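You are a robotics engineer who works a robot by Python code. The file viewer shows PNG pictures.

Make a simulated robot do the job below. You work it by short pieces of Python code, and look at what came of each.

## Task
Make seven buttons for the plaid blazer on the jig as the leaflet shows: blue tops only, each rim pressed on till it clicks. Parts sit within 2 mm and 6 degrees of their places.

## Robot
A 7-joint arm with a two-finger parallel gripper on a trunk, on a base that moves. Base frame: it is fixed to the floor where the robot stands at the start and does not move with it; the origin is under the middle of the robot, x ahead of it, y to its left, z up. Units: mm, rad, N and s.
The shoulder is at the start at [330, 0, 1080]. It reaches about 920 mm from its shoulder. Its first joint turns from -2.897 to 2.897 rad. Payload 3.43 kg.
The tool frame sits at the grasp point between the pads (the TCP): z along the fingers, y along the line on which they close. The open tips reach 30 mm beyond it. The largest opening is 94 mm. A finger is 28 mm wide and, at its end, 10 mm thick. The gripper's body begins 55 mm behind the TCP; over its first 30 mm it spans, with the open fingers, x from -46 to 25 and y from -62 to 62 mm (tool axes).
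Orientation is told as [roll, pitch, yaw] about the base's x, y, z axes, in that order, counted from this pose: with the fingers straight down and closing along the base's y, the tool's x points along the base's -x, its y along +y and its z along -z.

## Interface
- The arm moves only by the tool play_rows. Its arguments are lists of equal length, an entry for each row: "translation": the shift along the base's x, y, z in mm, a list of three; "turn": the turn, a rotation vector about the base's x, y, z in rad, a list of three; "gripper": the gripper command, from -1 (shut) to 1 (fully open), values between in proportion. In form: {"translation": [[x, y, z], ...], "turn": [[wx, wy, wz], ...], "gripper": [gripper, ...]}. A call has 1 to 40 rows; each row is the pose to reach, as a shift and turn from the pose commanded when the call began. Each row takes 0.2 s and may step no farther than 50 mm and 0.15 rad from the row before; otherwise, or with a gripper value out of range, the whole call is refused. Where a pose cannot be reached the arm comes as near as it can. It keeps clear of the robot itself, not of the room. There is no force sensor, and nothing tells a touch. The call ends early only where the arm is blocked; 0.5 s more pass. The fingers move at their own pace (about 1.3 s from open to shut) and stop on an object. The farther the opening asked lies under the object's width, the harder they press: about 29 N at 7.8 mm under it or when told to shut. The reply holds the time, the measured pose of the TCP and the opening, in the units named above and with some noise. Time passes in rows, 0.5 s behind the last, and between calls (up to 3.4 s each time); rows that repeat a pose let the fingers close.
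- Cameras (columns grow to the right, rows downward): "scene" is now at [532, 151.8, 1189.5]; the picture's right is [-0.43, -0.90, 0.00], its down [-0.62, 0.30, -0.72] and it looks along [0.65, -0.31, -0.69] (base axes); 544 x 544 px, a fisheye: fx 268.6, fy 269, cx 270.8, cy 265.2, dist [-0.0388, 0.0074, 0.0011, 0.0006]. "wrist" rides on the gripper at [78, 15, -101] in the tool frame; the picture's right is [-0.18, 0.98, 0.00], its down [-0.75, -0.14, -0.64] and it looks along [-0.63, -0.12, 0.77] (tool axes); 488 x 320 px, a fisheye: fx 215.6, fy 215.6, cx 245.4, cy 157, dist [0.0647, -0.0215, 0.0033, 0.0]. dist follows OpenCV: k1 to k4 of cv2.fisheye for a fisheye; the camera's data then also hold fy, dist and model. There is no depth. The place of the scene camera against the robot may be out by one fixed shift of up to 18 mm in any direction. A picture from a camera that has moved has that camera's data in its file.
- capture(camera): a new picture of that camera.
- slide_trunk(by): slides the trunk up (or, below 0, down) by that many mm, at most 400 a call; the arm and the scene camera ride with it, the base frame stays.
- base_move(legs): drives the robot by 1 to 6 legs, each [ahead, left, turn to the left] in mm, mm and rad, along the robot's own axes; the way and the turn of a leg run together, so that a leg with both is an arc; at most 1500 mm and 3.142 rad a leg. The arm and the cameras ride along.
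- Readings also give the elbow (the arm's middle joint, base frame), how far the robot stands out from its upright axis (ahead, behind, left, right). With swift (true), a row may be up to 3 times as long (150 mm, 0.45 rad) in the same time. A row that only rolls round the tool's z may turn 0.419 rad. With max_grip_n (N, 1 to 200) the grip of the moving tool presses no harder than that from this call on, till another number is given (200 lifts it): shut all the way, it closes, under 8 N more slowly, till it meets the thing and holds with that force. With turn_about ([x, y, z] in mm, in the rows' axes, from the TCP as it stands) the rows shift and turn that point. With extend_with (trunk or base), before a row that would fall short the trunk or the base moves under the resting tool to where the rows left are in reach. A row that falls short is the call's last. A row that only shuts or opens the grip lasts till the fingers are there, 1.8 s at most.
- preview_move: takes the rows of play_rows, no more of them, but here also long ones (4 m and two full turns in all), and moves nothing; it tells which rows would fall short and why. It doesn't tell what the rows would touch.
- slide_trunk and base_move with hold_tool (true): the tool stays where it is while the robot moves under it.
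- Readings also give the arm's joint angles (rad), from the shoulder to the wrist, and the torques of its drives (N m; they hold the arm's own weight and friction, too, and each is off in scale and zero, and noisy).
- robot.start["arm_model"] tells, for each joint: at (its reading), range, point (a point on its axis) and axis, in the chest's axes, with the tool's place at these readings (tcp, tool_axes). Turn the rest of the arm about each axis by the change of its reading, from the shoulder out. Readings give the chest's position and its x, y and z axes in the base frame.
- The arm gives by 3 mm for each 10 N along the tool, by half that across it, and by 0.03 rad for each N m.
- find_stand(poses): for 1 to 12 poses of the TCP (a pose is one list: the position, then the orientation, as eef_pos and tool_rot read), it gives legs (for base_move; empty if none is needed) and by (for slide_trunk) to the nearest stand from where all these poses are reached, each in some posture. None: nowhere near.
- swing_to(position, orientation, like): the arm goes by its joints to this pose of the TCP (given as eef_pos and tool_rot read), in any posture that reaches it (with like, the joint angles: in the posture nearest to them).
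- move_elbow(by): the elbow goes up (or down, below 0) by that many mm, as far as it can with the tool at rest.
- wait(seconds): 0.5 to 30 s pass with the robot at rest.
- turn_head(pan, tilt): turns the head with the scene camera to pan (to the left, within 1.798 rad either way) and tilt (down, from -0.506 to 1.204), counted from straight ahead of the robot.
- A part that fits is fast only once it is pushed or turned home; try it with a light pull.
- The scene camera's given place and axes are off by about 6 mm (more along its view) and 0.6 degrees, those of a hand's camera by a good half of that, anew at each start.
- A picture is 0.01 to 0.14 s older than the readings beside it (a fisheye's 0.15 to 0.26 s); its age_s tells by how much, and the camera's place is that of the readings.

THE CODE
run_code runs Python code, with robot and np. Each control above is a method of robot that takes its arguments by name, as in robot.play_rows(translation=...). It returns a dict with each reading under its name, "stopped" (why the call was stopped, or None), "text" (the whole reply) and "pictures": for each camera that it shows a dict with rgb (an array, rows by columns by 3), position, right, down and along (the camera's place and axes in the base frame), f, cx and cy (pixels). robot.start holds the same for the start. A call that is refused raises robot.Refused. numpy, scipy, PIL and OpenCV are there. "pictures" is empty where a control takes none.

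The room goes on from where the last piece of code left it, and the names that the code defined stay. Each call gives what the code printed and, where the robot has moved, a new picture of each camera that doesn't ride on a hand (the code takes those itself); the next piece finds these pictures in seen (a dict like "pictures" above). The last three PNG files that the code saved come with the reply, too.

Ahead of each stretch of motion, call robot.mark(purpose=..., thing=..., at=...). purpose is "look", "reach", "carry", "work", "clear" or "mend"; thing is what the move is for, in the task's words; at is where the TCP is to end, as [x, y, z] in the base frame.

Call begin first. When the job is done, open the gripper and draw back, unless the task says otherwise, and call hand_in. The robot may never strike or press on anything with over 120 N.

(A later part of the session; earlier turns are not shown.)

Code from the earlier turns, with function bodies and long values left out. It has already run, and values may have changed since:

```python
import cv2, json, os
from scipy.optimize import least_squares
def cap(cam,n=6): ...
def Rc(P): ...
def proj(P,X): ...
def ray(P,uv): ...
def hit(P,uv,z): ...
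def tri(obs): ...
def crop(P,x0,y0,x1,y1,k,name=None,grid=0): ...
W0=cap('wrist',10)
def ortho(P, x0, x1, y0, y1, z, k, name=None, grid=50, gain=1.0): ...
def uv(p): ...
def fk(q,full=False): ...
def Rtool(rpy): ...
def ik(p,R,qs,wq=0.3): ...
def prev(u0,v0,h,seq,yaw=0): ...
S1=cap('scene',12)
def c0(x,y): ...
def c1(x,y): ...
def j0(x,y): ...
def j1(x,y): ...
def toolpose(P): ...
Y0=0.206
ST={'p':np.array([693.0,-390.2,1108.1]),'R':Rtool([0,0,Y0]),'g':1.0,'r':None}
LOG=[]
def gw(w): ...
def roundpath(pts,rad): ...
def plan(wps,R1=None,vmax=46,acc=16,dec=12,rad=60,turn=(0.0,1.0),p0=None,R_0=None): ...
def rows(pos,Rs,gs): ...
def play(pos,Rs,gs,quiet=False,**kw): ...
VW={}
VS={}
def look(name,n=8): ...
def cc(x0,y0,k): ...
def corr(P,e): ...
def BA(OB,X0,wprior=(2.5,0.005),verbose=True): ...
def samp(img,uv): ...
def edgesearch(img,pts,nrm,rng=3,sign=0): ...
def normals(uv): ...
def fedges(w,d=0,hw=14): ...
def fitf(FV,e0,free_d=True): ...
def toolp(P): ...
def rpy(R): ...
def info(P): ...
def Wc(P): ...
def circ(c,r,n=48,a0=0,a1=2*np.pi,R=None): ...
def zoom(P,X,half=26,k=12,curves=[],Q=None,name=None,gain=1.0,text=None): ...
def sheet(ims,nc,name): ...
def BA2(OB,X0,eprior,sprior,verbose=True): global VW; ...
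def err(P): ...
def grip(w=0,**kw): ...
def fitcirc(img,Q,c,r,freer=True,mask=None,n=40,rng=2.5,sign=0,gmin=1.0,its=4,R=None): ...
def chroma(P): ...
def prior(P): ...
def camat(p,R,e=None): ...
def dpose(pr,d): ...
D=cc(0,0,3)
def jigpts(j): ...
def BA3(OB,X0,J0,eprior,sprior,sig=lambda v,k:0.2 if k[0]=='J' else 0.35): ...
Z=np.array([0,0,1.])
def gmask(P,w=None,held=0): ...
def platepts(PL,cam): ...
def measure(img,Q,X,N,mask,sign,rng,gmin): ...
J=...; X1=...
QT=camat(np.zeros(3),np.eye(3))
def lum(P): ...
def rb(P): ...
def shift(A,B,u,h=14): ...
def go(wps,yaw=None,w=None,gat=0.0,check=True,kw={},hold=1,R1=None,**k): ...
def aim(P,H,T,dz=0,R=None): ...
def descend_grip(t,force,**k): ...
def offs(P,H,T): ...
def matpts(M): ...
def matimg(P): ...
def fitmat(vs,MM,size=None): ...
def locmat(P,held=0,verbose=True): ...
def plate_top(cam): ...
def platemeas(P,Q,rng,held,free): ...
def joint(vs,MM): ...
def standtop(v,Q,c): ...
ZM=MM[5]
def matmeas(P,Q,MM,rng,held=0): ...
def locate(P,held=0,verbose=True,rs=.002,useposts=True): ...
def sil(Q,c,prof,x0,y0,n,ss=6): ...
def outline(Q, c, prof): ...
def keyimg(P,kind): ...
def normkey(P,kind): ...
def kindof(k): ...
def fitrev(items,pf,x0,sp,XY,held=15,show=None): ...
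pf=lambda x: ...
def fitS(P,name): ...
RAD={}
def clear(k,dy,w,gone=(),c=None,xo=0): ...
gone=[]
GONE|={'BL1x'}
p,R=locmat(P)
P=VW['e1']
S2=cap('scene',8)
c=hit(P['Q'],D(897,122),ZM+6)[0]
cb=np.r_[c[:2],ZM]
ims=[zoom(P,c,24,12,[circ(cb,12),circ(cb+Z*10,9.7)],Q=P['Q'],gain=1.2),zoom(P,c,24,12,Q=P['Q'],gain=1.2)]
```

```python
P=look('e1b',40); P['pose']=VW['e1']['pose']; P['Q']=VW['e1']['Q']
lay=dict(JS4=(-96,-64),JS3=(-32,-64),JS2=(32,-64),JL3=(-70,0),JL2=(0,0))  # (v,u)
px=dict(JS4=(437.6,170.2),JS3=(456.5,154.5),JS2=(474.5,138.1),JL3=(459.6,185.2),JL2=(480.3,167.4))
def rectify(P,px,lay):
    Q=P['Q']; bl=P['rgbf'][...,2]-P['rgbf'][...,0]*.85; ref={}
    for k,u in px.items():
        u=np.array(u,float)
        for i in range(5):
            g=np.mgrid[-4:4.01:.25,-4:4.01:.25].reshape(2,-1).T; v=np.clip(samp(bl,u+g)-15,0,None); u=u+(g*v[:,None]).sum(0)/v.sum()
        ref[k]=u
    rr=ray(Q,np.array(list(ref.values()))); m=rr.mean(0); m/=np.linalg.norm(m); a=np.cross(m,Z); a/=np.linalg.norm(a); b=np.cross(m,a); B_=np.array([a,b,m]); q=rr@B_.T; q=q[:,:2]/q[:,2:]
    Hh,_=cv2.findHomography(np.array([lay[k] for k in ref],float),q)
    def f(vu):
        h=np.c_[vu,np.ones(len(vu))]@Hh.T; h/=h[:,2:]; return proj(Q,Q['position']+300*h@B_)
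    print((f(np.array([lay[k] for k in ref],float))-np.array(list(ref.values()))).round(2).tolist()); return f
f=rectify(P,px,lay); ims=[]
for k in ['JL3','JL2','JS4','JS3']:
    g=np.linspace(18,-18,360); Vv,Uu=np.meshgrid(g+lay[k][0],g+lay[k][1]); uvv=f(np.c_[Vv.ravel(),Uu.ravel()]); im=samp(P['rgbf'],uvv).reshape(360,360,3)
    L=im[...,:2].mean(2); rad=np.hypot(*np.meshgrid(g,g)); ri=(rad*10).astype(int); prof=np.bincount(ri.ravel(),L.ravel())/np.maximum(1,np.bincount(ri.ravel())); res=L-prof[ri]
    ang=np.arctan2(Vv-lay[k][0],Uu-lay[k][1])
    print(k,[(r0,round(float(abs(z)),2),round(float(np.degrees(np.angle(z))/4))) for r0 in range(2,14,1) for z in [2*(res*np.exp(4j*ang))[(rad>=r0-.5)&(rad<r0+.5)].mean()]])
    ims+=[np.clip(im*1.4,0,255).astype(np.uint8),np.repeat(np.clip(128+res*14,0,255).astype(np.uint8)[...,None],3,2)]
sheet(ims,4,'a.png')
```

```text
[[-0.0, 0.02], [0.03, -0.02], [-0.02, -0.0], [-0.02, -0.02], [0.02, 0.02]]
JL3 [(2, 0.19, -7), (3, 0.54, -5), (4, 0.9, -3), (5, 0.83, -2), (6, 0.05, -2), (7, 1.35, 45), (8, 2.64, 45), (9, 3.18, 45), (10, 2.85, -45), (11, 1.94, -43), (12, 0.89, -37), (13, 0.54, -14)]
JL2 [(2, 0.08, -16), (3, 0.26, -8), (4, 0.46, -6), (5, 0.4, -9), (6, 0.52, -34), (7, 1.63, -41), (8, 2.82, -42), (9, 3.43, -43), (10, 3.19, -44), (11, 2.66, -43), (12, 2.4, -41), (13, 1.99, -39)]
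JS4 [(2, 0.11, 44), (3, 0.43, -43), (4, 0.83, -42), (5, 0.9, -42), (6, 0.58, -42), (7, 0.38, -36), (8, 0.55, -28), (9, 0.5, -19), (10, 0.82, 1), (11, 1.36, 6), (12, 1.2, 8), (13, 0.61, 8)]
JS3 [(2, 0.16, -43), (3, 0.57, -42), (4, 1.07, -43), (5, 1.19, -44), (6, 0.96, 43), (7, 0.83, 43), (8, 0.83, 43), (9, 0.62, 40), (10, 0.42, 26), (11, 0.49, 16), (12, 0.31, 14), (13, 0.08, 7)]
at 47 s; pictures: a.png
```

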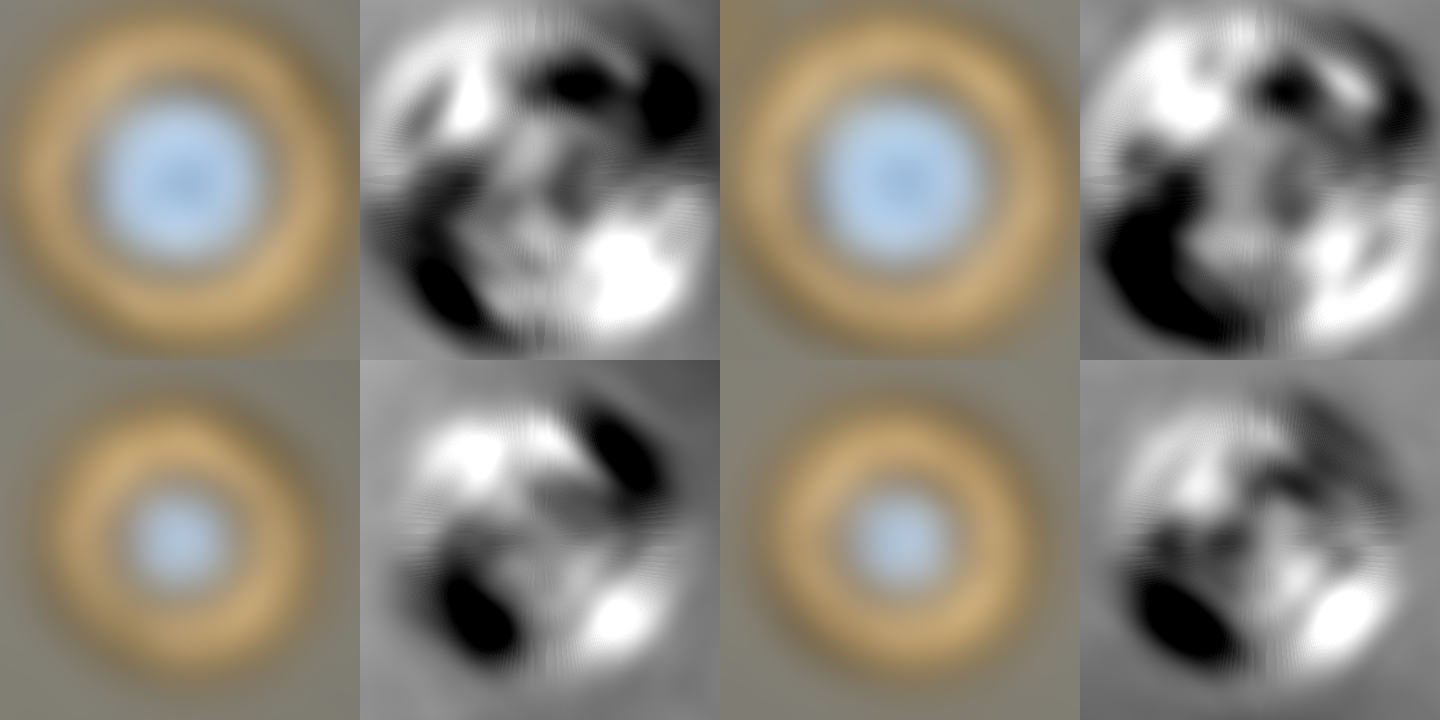

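```python
_nk=normkey
def normkey(P,kind): return P['rgbf']*100/P['rgbf'][20:150].mean()
def fitrev(items,pf,x0,sp,XY,held=15,zb=None,verbose=True,its=4,rng0=2.5):
    names=sorted({k for v,k in items}); x=np.r_[x0,np.concatenate([XY[k][:2] for k in names])]; n0=len(x0); zb=ZM if zb is None else zb
    cen=lambda x,k:np.r_[x[n0+2*names.index(k):][:2],zb]
    for it in range(its):
        M=[]
        for v,k in items:
            P=VW[v]; uv,nn=outline(P['Q'],cen(x,k),pf(x)); m,g,o=edgesearch(normkey(P,0),uv,nn,rng0 if it<1 else 1.3,0); mk=gmask(P,held=held); ui=np.clip(uv.round().astype(int),0,[487,319])
            M.append((v,k,m,nn,(g>4)&~mk[ui[:,1],ui[:,0]]&(uv[:,1]>3)&(uv[:,0]>3)&(uv[:,0]<484)))
        def f(x):
            out=[]
            for v,k,m,nn,ok in M:
                uv,n2=outline(VW[v]['Q'],cen(x,k),pf(x)); out.append(((uv-m)*nn).sum(1)[ok]/.3)
            return np.concatenate(out+[(x[:n0]-x0)/sp])
        def jac(x):
            return np.stack([(f(x+e)-f(x-e))/.1 for e in np.eye(len(x))*.05],1)
        s=least_squares(f,x,jac=jac,loss='soft_l1',max_nfev=8); x=s.x
    if verbose: print(x[:n0].round(2),np.sqrt(np.diag(np.linalg.pinv(s.jac.T@s.jac)))[:n0].round(2),'rms',(np.median(np.abs(s.fun))*.3).round(2),{k:cen(x,k)[:2].round(1).tolist() for k in names})
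    ims=[zoom(VW[v],cen(x,k)+Z*5,21,8,[outline(VW[v]['Q'],cen(x,k),pf(x))[0],circ(cen(x,k)+Z*pf(x)[-1][1],pf(x)[-1][0],24)],Q=VW[v]['Q'],text=v+k,gain=1.2) for v,k in items]
    return x[:n0],{k:cen(x,k) for k in names},ims
pf=lambda x:[(x[0],0),(x[0],x[1]),(x[2],x[3]),(x[2],x[4])]
X1['TL3b']=X1['TL3'].copy()
xl,XL,im1=fitrev([('a1','gr1'),('a2','gr1'),('d1','gr1'),('d2','gr1'),('e1','TL3b'),('e1','TL1')],pf,np.array([12,2,10.3,5,10.5]),np.array([2,.7,2,1.5,3]),X1,held=0)
xs,XS,im2=fitrev([('a2','gr2'),('d1','gr2'),('d1','TS3'),('d2','TS3'),('d1','TS4'),('d2','TS4'),('c1','TS3'),('c1','red3'),('a4','red3')],pf,np.array([8.5,2,6.8,5,10.5]),np.array([2,.7,2,1.5,3]),X1,held=0)
del X1['TL3b']
sheet(im1+im2,5,'a.png')
def cross(P,Q,c,rf,R=np.eye(3),mask=None,ref=None):
    # centre and angle of the plaid cross on a face at height c[2]; angle from the frame's x axis
    L=P['rgbf'][...,:2].mean(2); L=L/L[20:150].mean(); rs=np.arange(.04,.93,.045)*rf; an=np.arange(64)*2*np.pi/64
    dd=np.stack([np.outer(rs,np.cos(an)),np.outer(rs,np.sin(an)),np.zeros((len(rs),64))],-1)
    def pol(x):
        uv=proj(Q,(np.r_[x,c[2]]+dd).reshape(-1,3)); return samp(L,uv).reshape(len(rs),64)
    def f(x):
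        a=pol(x).reshape(len(rs),4,16); return ((a-a.mean(1,keepdims=True))*np.sqrt(rs)[:,None,None]).ravel()
    s=least_squares(f,c[:2],loss='soft_l1',f_scale=.1,diff_step=None,jac=lambda x:np.stack([(f(x+e)-f(x-e))/.1 for e in np.eye(2)*.05],1)); a=pol(s.x)
    h4=(a*np.exp(4j*an)).mean(1); w=np.where((rs>.28*rf)&(rs<.62*rf),1,0)*rs-np.where(rs>.75*rf,1,0)*rs; z=(h4*w).sum()/np.abs(w).sum()
    return np.r_[s.x,c[2]],np.angle(z)/4,abs(z)
def wrap90(a): return (a+np.pi/4)%(np.pi/2)-np.pi/4
c,th,amp=cross(VW['e1b'],VW['e1']['Q'],XL['TL1']+Z*xl[4],10); print(c,np.degrees(th),amp,'to jig',np.degrees(wrap90(th-J[3])))
```

```text
[12.13  1.34 10.3   8.7   8.94] [0.07 0.69 0.12 1.16 0.21] rms 0.18 {'TL1': [1102.6, -145.5], 'TL3b': [963.4, -315.0], 'gr1': [931.7, 70.2]}
[8.57 2.04 6.01 9.18 9.18] [0.06 0.31 0.2  0.66 0.34] rms 0.17 {'TS3': [870.8, -189.5], 'TS4': [875.4, -221.0], 'gr2': [959.0, -52.0], 'red3': [972.5, -113.2]}
[1102.97034481 -145.37924544  763.23292825] 44.423686697936915 0.06538717976886853 to jig 31.948245803735865
at 47 s; pictures: a.png
```

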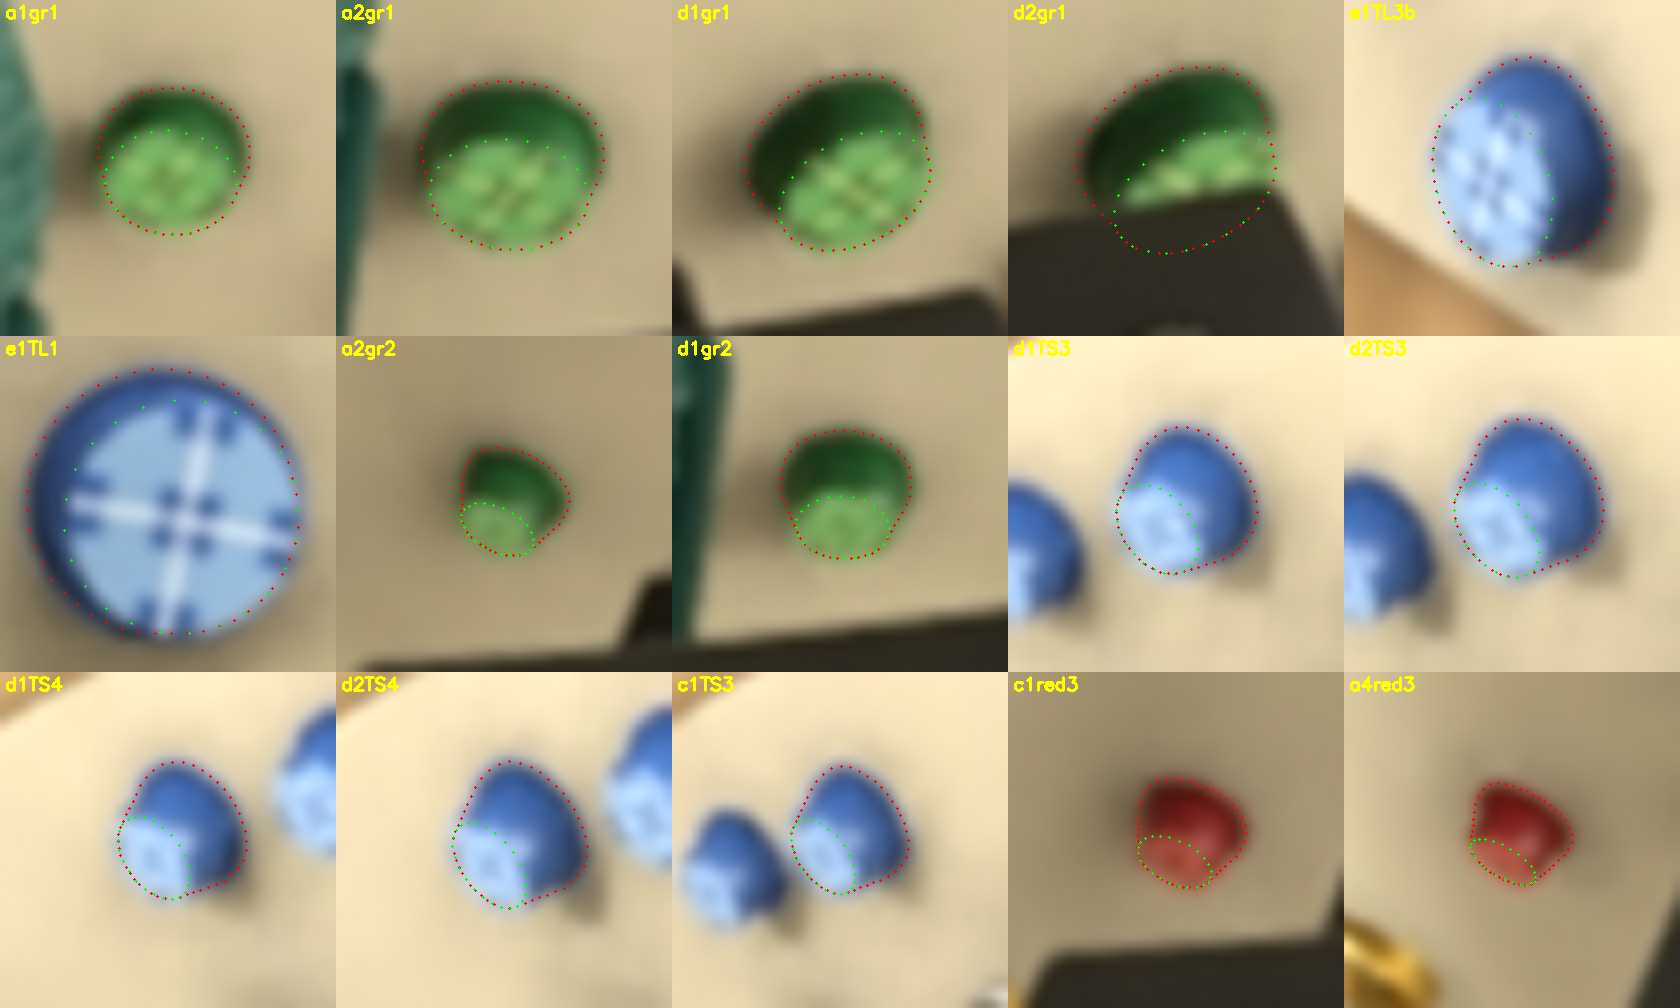

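```python
X1['TL1']=np.array([1102.7,-145.45,ZM+4.8])
print(' '.join('%.1f:%.0f'%(dy,clear('TL1',dy,29)[0]) for dy in np.arange(-1.6,1.61,.1)))
for v,k in [('e1b','TL3'),('d1','TS3'),('d2','TS3'),('d1','TS4'),('d2','TS4')]:
    P=VW[v]; Q=VW['e1']['Q'] if v=='e1b' else P['Q']; c0_=XL['TL3b'] if k=='TL3' else XS[k]
    c,th,amp=cross(P,Q,c0_+Z*10,9.8 if k[1]=='L' else 6.2); print(v,k,c.round(1),'to jig',np.degrees(wrap90(th-J[3])).round(1),amp.round(3))
```

```text
-1.6:3 -1.5:1 -1.4:-1 -1.3:-1 -1.2:-1 -1.1:0 -1.0:1 -0.9:2 -0.8:2 -0.7:2 -0.6:2 -0.5:1 -0.4:-1 -0.3:-1 -0.2:-1 -0.1:0 0.0:2 0.1:4 0.2:5 0.3:5 0.4:6 0.5:7 0.6:8 0.7:9 0.8:9 0.9:8 1.0:7 1.1:6 1.2:5 1.3:5 1.4:6 1.5:4 1.6:2
e1b TL3 [ 963.7 -314.3  764.3] to jig -6.4 0.049
d1 TS3 [ 870.5 -189.   764.3] to jig -4.5 0.021
d2 TS3 [ 870.4 -188.6  764.3] to jig -5.0 0.024
d1 TS4 [ 875.2 -220.8  764.3] to jig -28.7 0.013
d2 TS4 [ 875.1 -220.4  764.3] to jig -29.7 0.014
at 47 s; pictures: none, as the robot has not moved
```

```python
c=X1['TL1']; robot.mark(purpose='mend',thing='first large blue top, found 70 mm from where it lay',at=[1103,-145,789])
r=go([[c[0],c[1],812]],yaw=Y0+0.7,acc=10,dec=8,hold=2)
P=look('e2',6); p,R=locmat(P)
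HT=10.0
cf,th,amp=cross(P,P['Q'],np.r_[c[:2],ZM+HT],9.8); print(cf,np.degrees(wrap90(th-J[3])),amp)
print('tri',tri([(P['Q'],proj(P['Q'],cf)[0]),(VW['e1']['Q'],proj(VW['e1']['Q'],[1102.97,-145.38,763.23])[0])]))
crop(P,0,0,488,320,3,'a.png',20)
cb=np.r_[cf[:2],ZM]
sheet([zoom(P,c,25,14,[circ(cb,12.1),circ(cf,9.8)],Q=P['Q'],gain=1.2),zoom(P,c,25,14,Q=P['Q'],gain=1.2)],2,'b.png')
```

```text
t 49.8 n 14 cmd [1102.7 -145.4  812. ] err [ 0.2 -1.2 -0.8] rot [0.0, 0.0, 0.907] w 29.2 elb [812.7, -311.6, 1106.2] q [ 1.01  1.54 -1.84  1.62  1.52 -1.31 -0.07] ch 1127.2
locmat [1103.44 -149.14  811.08] -cmd [ 0.74 -3.69 -0.92] -prior [ 0.09 -2.55  0.2 ] rpy [-0.0025  0.0023  0.9076] sd [0.59 0.38 0.49] [0, 7, 2, 9] 11.2
[1103.43458668 -146.62782087  764.29699174] 32.007452320853815 0.0474402016317108
tri (array([1103.95230842, -145.48428362,  761.68765024]), [array([ 0.7, -0.3]), array([0.1, 0.8])])
at 50 s; pictures: scene, a.png, b.png
```

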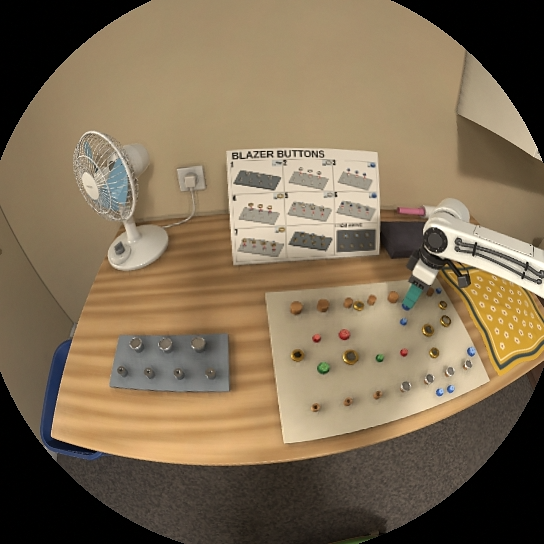

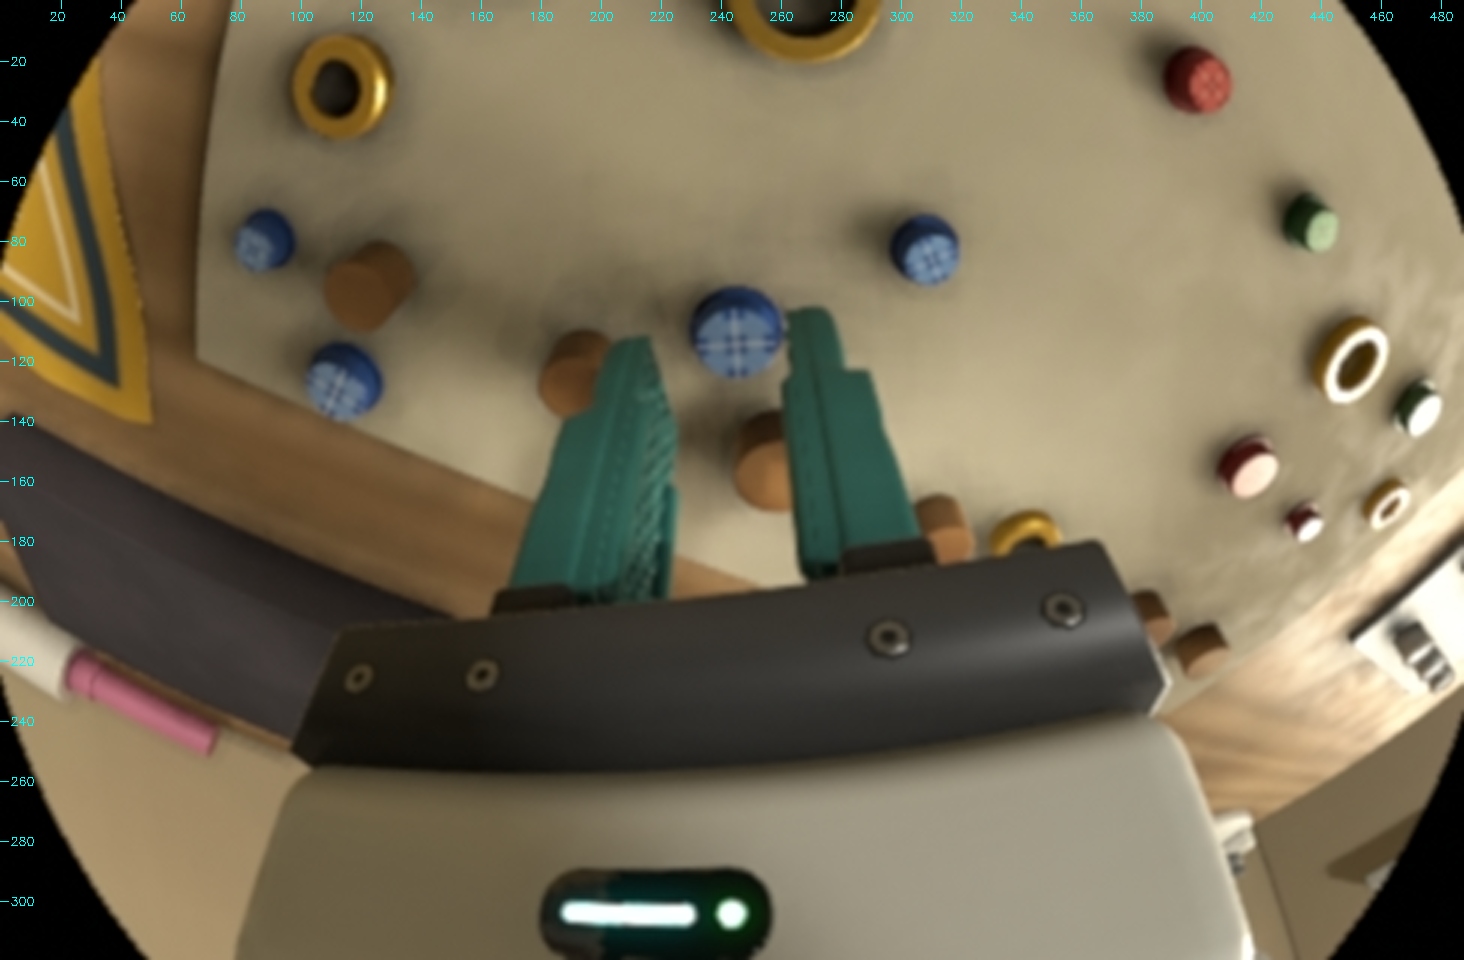

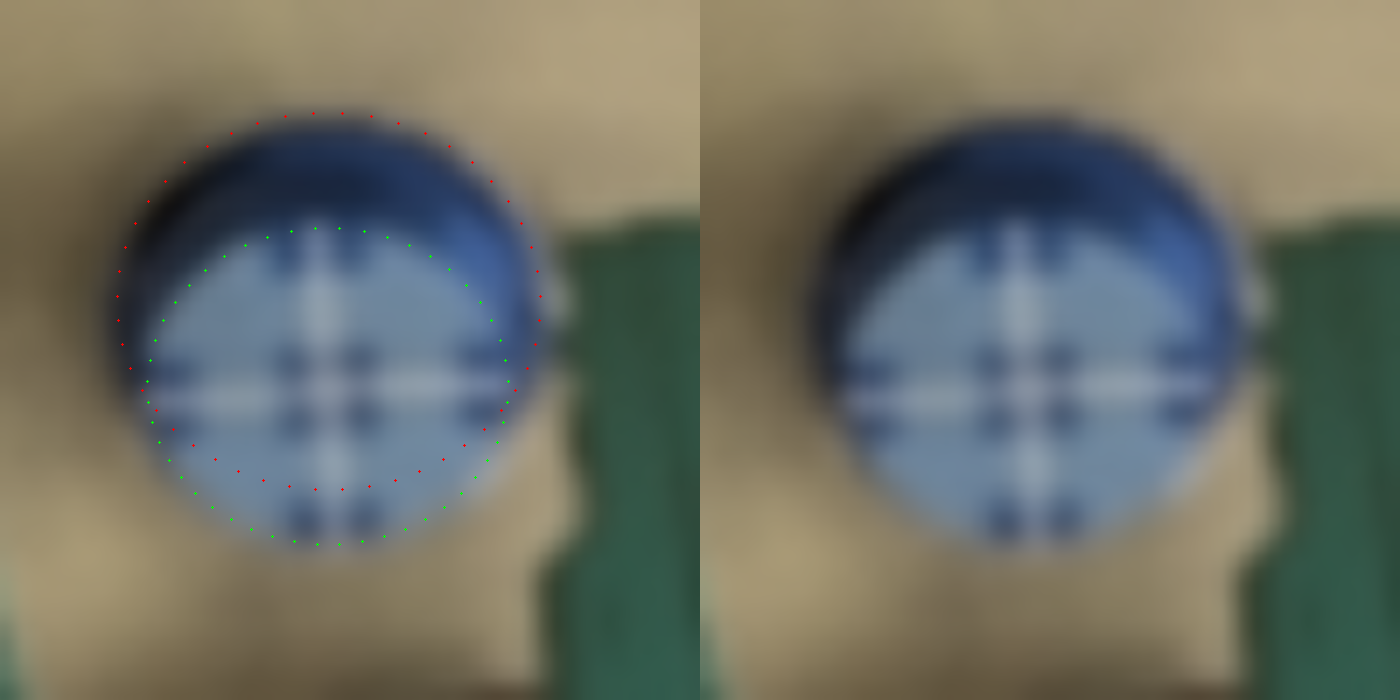

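```python
robot.mark(purpose='reach',thing='first large blue top',at=[1103,-144,789])
P=VW['e2']; t=aim(P,np.array([0,-0.35,24.5]),cf); t[2]=ZM+34.5+0.7; print(t)
r=descend_grip(t,10,dec=7)
P=look('e3',6); pg,Rg=prior(P); print(pg-ST['p'])
hz=pg[2]-(ZM+HT); ch,th,amp=cross(P,QT,np.array([0,-0.35,hz]),9.8); print('face in tool',ch,np.degrees(th),amp)
sheet([zoom(P,ch,28,12,[circ(ch+Z*HT,12.1),circ(ch,9.8)],Q=QT,gain=1.3),zoom(P,ch,28,12,Q=QT,gain=1.3)],2,'b.png')
crop(P,0,0,488,320,3,'a.png',20);
```

```text
[1102.4060697  -142.63663585  789.49699174]
t 52.6 n 6 cmd [1102.4 -142.6  789.5] err [ 0.6 -0.4 -0.2] rot [-0.001, 0.001, 0.905] w 24.0 elb [815.5, -308.4, 1091.4] q [ 1.    1.5  -1.86  1.6   1.48 -1.29 -0.07] ch 1127.1
[ 1.04474564  0.0070655  -0.02959979]
face in tool [ 0.19325286 -0.47718905 25.17040021] 9.06664968852455 0.034983614411469736
at 53 s; pictures: scene, b.png, a.png
```

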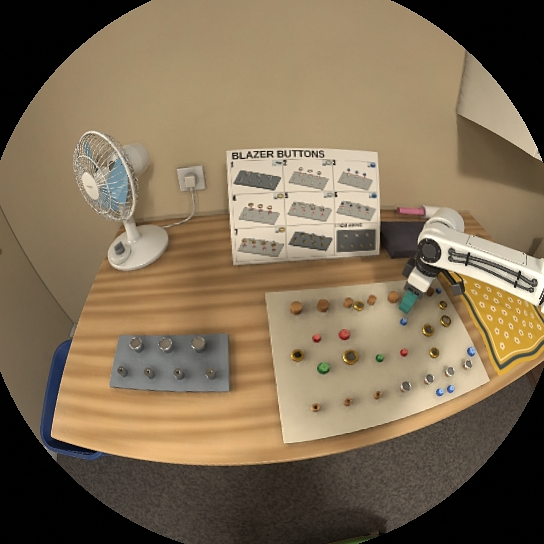

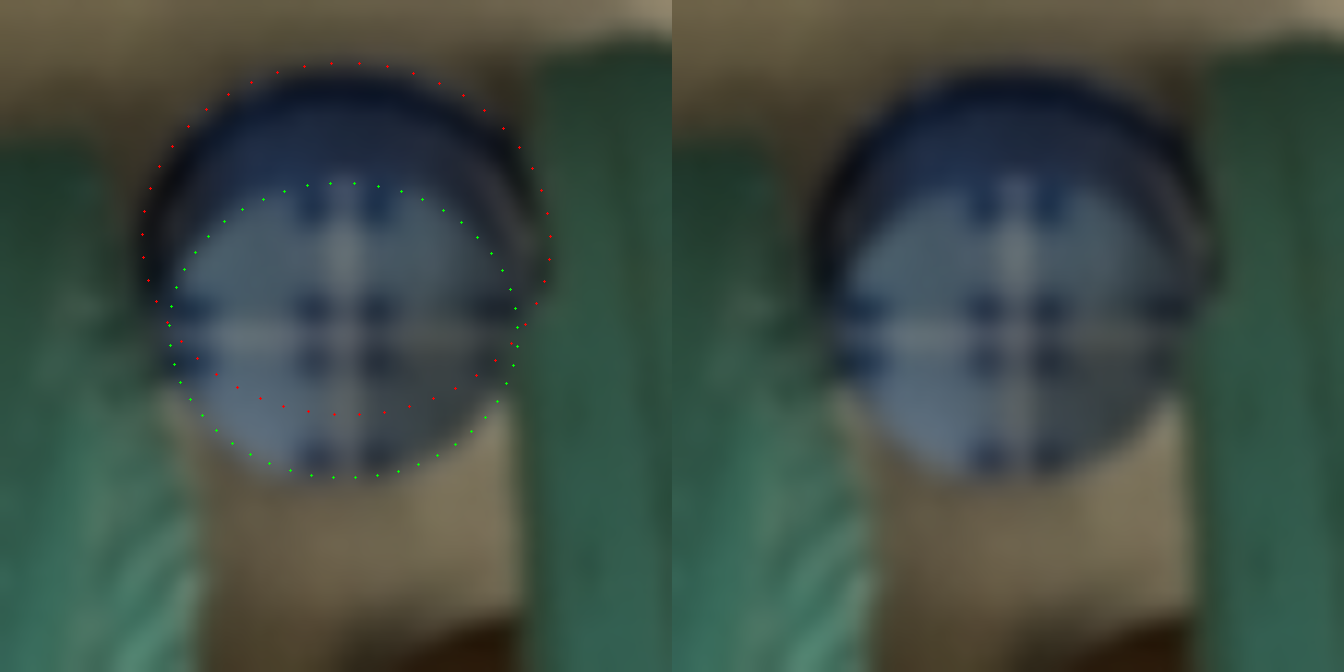

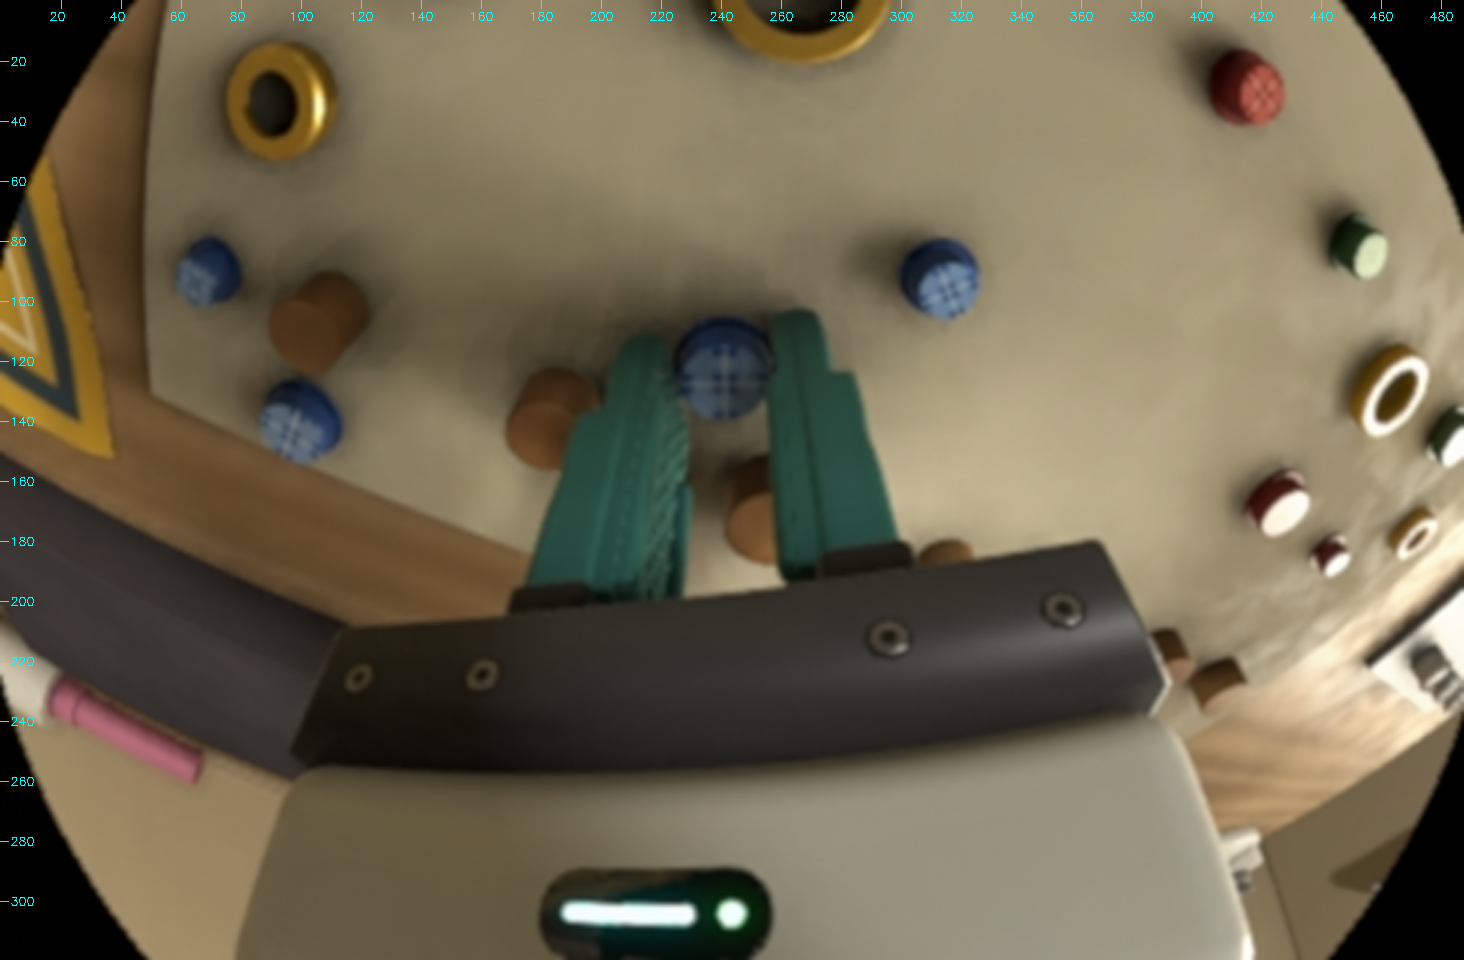

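```python
locmat(VW['e3'],held=13)
for v in ['e2','e3']:
    VW[v]['pose']=prior(VW[v]); VW[v]['Q']=camat(*VW[v]['pose'])
X1['RL3b']=X1['RL3'].copy(); X1['RS4b']=X1['RS4'].copy()
pfr=lambda x:[(x[0],0),(x[0],x[1]),(x[2],x[3])]
xrl,_,im1=fitrev([('e1','RL3b'),('a2','RL2'),('a4','RL2'),('c1','RL3'),('a4','RL3')],pfr,np.array([16.5,5,14.5,8]),np.array([2,1.5,1.5,3]),X1,held=0)
xrs,_,im2=fitrev([('e2','RS4'),('e3','RS4'),('d1','RS3'),('d2','RS3'),('d1','RS1')],pfr,np.array([13,5,11,8]),np.array([2,1.5,1.5,3]),X1,held=0)
del X1['RL3b'],X1['RS4b']
sheet(im1+im2,5,'a.png')
P=VW['e3']; ims=[zoom(P,X1[k],17,12,Q=P['Q'],gain=1.4,text=k) for k in ['TS1','TL2','TS2','red3','gr2','red2','RS4','RL1']]
sheet(ims,4,'b.png')
```

```text
locmat [1101.64 -145.68  790.29] -cmd [-0.77 -3.04  0.8 ] -prior [-1.81 -3.05  0.83] rpy [0.0009 0.002  0.9045] sd [0.61 0.4  0.45] [0, 7, 2, 8] 16.2
[15.93  4.54 13.58  7.9 ] [0.09 0.36 0.31 0.18] rms 0.13 {'RL2': [1031.6, -191.8], 'RL3': [1059.8, -256.2], 'RL3b': [1057.5, -257.7]}
[12.43  5.04 11.04  7.53] [0.07 0.39 0.27 0.23] rms 0.25 {'RS1': [956.0, 123.0], 'RS3': [968.7, -194.3], 'RS4': [1111.3, -262.0]}
at 53 s; pictures: a.png, b.png
```

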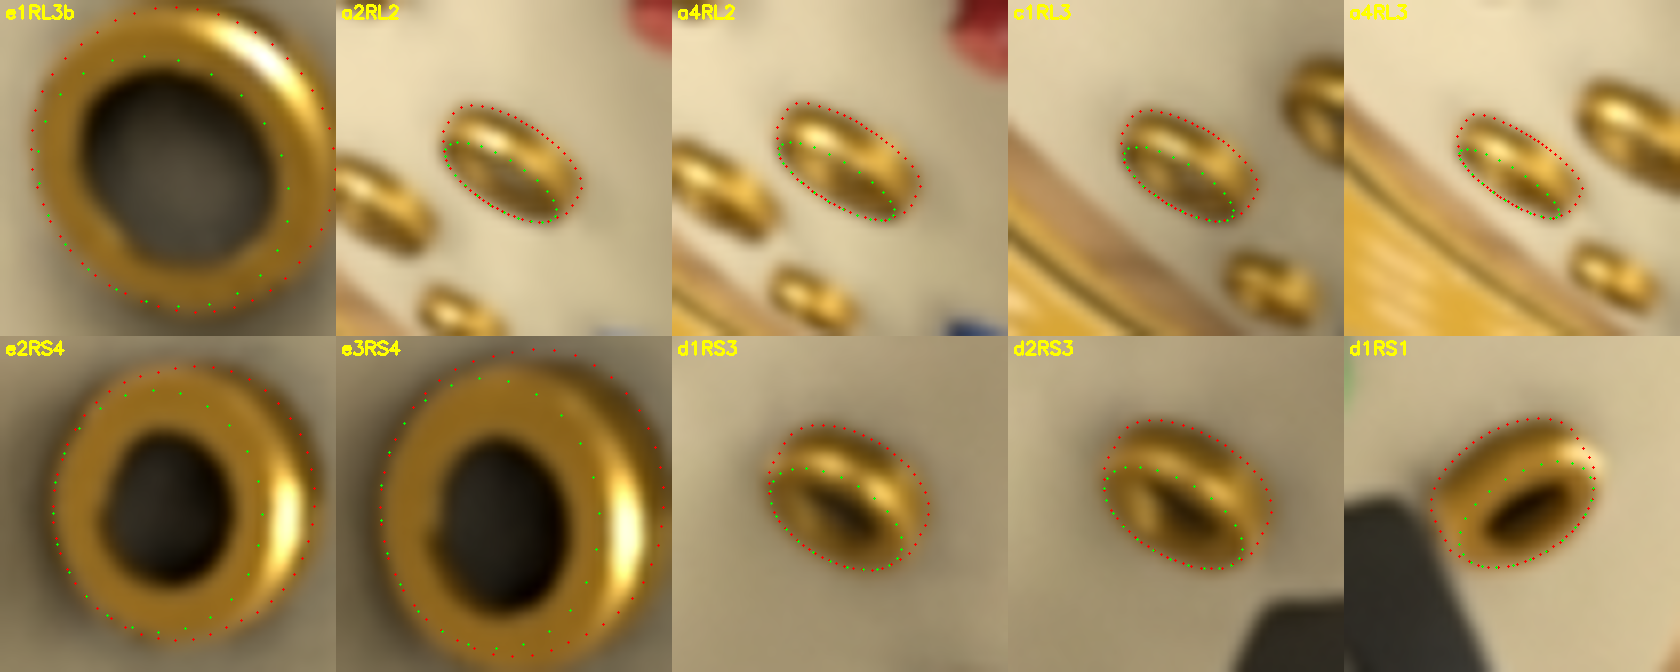

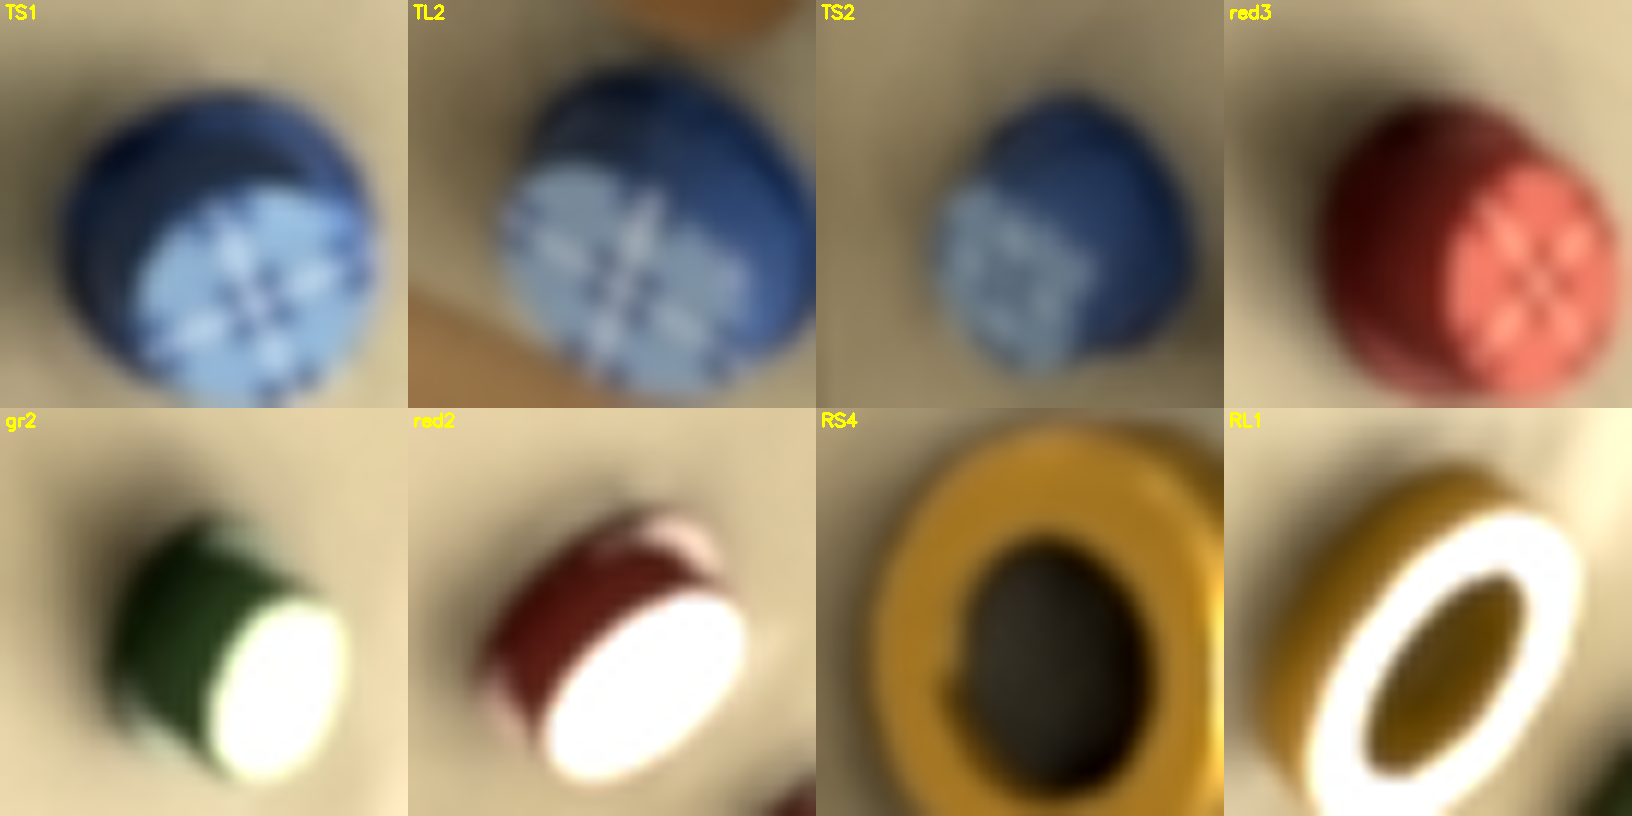

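```python
ims=[]
for v,k,rf in [('e3','gr2',6.5),('e3','red2',10),('e2','red2',10),('e2','gr2',6.5),('e3','red3',6.5),('e3','TS1',6.5),('e3','TL2',10),('e2','gr1',10)]:
    P=VW[v]; Q=prior(P); Q=camat(*Q); img=P['rgbf'][...,2] if k[0] in 'gr' and k!='red3' else P['rgbf'][...,1]
    c=np.r_[X1[k][:2],ZM+10]
    for it in range(2): c,rr,m,e=fitcirc(img,Q,c,rf,sign=-1,rng=3.5,gmin=5)
    print(v,k,c.round(1),round(rr,2),round(e,2))
    ims.append(zoom(P,c-Z*4,17,12,[circ(c,rf,24),circ(c-Z*10,rf+2.1,24),circ(c-Z*7.5,rf+2.1,24)],Q=Q,gain=1.5,text=v+k))
sheet(ims,4,'a.png')
```

```text
e3 gr2 [958.2 -48.1 764.3] 6.5 0.13
e3 red2 [1013.5   27.9  764.3] 10.29 0.17
e2 red2 [1013.    25.9  764.3] 10.11 0.17
e2 gr2 [958.  -49.7 764.3] 6.37 0.13
e3 red3 [ 972.4 -109.5  764.3] 5.4 0.13
e3 TS1 [1054.9 -124.   764.3] 5.5 0.12
e3 TL2 [1191.4 -224.3  764.3] 10.16 0.31
e2 gr1 [931.3  72.1 764.3] 10.17 0.24
at 53 s; pictures: a.png
```

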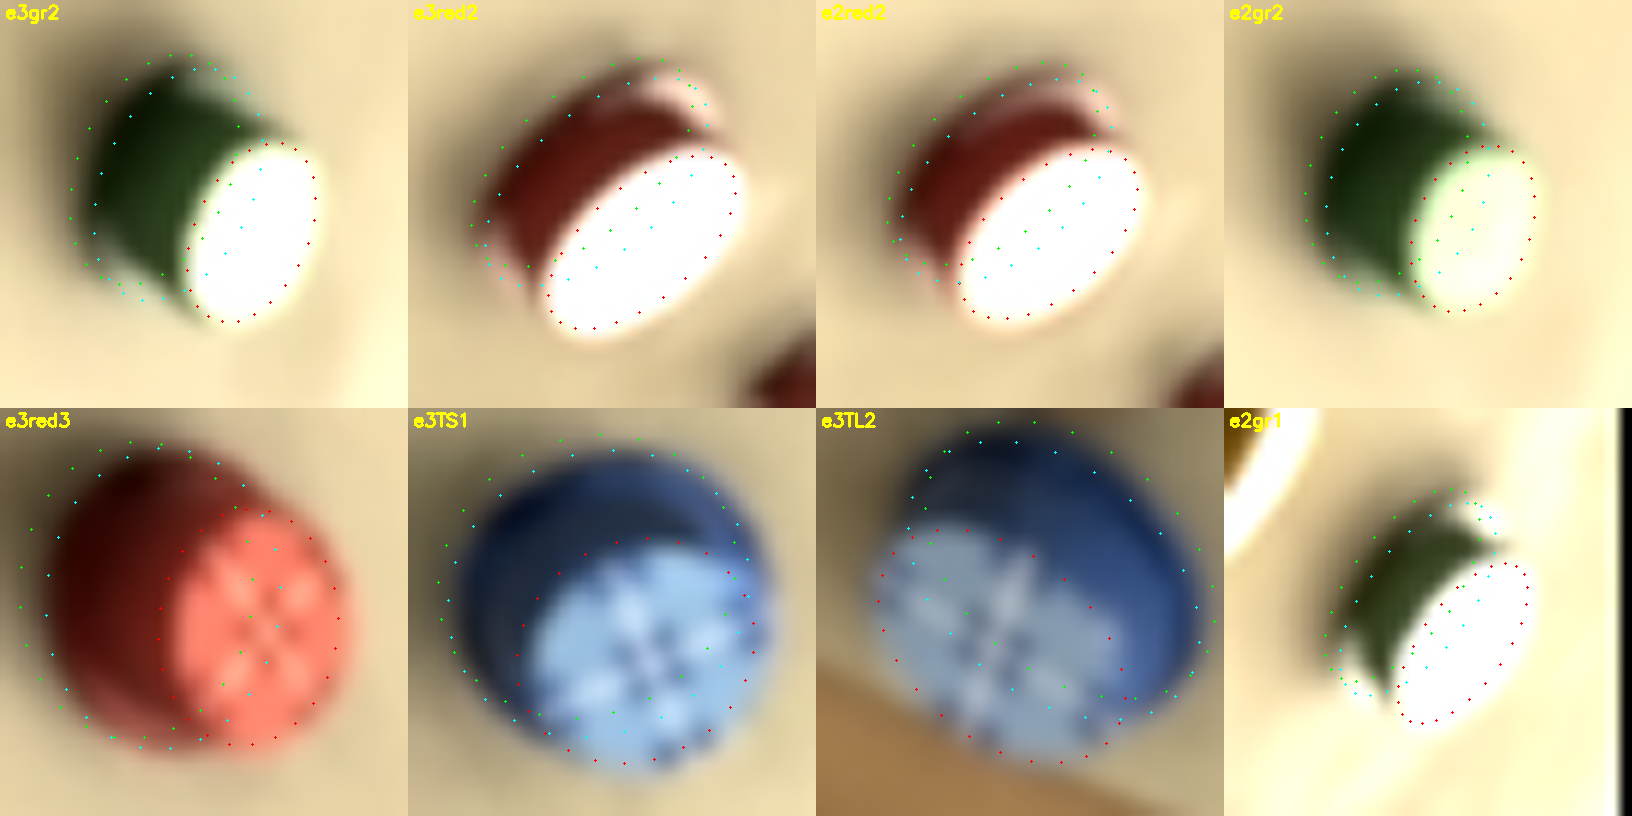

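```python
def tipcorner(P,w,s):
    # near bottom edge of the tip and the inner face's bottom edge, as lines in the picture
    y=s*w/2; t=np.linspace(0,1,12)[:,None]; img=normkey(P,0); res=[]
    for E in (np.array([12,y,30])*(1-t)+np.array([2,y,30])*t, np.array([13.5,y+s*1.5,30])*(1-t)+np.array([13.5,y+s*5.5,30])*t):
        uv=proj(QT,E); n=normals(uv); m,g,o=edgesearch(img,uv,n,2.0); res.append((np.median(o),np.median(g)))
    return res
for v,w in [('W1',94),('a1',46),('a2',46),('a3b',46),('c1',43.6),('d1',43.7),('b4',43.6),('c5',43.7),('d5',39.5),('e1b',29.2),('e2',29.2),('b1',27.5),('a4',27.5),('e3',24.0)]:
    P=VW[v]; print(v,w,[np.round(tipcorner(P,w,s),2).tolist() for s in (1,-1)])
print('W0',[np.round(tipcorner(W0,94,s),2).tolist() for s in (1,-1)])
P=VW['e3']; im=zoom(P,[0,0,25],40,12,[np.array([[x,s*12,30] for x in np.linspace(-13.5,13.5,10) for s in (1,-1)]),circ([0.2,-.45,33],12.2),circ([0.2,-.45,25.6],10)],Q=QT,gain=2.0,name='a.png')
print(LOG[-1][2]['text'])
```

```text
W1 94 [[[0.52, 99.66], [1.01, 22.4]], [[-0.29, 42.85], [-0.39, 41.48]]]
a1 46 [[[0.42, 55.22], [-0.57, 62.55]], [[-0.58, 27.67], [0.29, 44.44]]]
a2 46 [[[0.31, 45.01], [-0.5, 50.05]], [[-0.52, 11.35], [0.32, 17.04]]]
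a3b 46 [[[0.21, 20.26], [-0.42, 45.43]], [[-0.35, 17.02], [0.25, 26.72]]]
c1 43.6 [[[0.46, 39.27], [-0.49, 40.6]], [[-0.53, 10.93], [0.28, 16.49]]]
d1 43.7 [[[0.39, 35.36], [-0.39, 36.25]], [[-0.49, 8.85], [0.38, 20.09]]]
b4 43.6 [[[1.65, 10.67], [-0.17, 14.45]], [[-0.26, 19.65], [0.22, 15.84]]]
c5 43.7 [[[0.31, 11.62], [-0.22, 16.4]], [[-0.16, 22.79], [0.11, 12.96]]]
d5 39.5 [[[1.76, 12.09], [-0.22, 15.09]], [[-0.39, 32.01], [0.19, 14.83]]]
e1b 29.2 [[[-0.36, 24.02], [-0.32, 23.48]], [[-0.89, 21.97], [0.22, 21.05]]]
e2 29.2 [[[0.49, 30.9], [-0.31, 43.84]], [[-1.01, 31.25], [0.24, 24.08]]]
b1 27.5 [[[-0.25, 14.85], [-0.25, 20.61]], [[-0.87, 13.59], [0.29, 10.22]]]
a4 27.5 [[[-0.34, 16.27], [-0.37, 37.62]], [[-0.28, 15.61], [0.24, 25.81]]]
e3 24.0 [[[-0.78, 13.16], [-0.25, 28.32]], [[0.18, 15.03], [0.13, 8.74]]]
W0 [[[0.4, 32.02], [-0.71, 18.32]], [[0.3, 37.76], [-0.07, 29.92]]]
time: 52.6
eef_pos: [1103.0, -143.0, 789.3]
tool_rot: [-0.001, 0.001, 0.905]
gripper_width: 24.0
joint angles: [0.997, 1.497, -1.857, 1.604, 1.485, -1.288, -0.07]
joint torques: [0.11, 25.64, 15.39, 1.44, -0.78, -0.23, 0.12]
elbow: [815.5, -308.4, 1091.4]
joints allow a turn about the tool's z of: [3.142, -2.793]
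trunk travel left (down, up): [-325.0, 285.0]
robot x, y, heading: [210.3, -140.6, 0.208]
stands out: [926.0, 450.0, 338.0, 364.0]
chest position: [530.6, -72.2, 1127.1]
chest axes: [[0.9787, 0.2052, -0.0002], [-0.2052, 0.9787, 0.0], [0.0002, 0.0, 1.0]]
head pan, tilt: [-0.099, 0.749]
at 53 s; pictures: a.png
```

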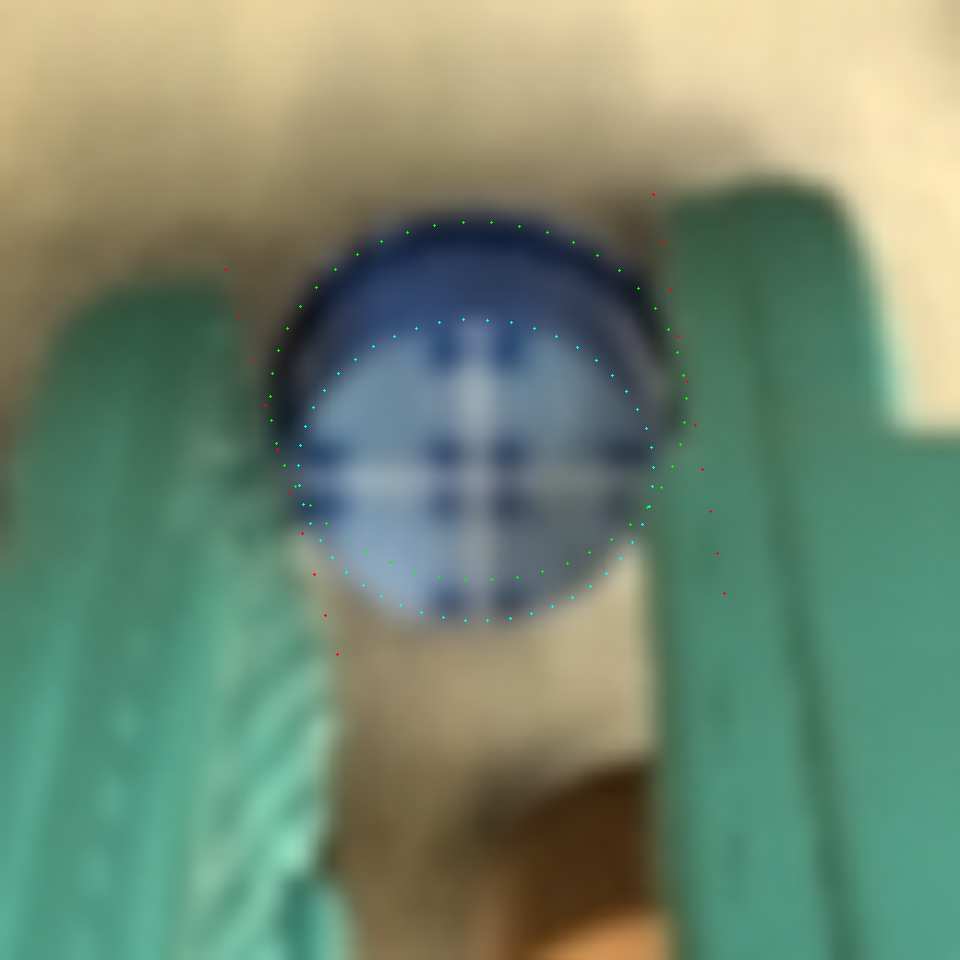

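```python
robot.mark(purpose='carry',thing='first large blue top to the jig',at=[915,459,809])
r=go([ST['p']+Z*8],acc=5,dec=6,hold=1)
P=look('e4',4); ch2,th2,amp=cross(P,QT,ch,9.8); print('face in tool',ch2,np.degrees(th2),amp)
sheet([zoom(P,ch,28,12,[circ(ch+Z*9.5,12.1),circ(ch,9.8)],Q=QT,gain=1.6),zoom(P,ch,28,12,Q=QT,gain=1.6)],2,'b.png')
```

```text
t 53.6 n 4 cmd [1102.4 -142.6  797.5] err [ 0.8 -0.6 -0.2] rot [-0.001, 0.001, 0.905] w 24.0 elb [813.9, -310.7, 1092.4] q [ 1.    1.51 -1.85  1.61  1.49 -1.3  -0.07] ch 1127.1
face in tool [ 0.2048533  -0.52976416 25.17040021] 9.056221662867815 0.03541681682845986
at 54 s; pictures: scene, b.png
```

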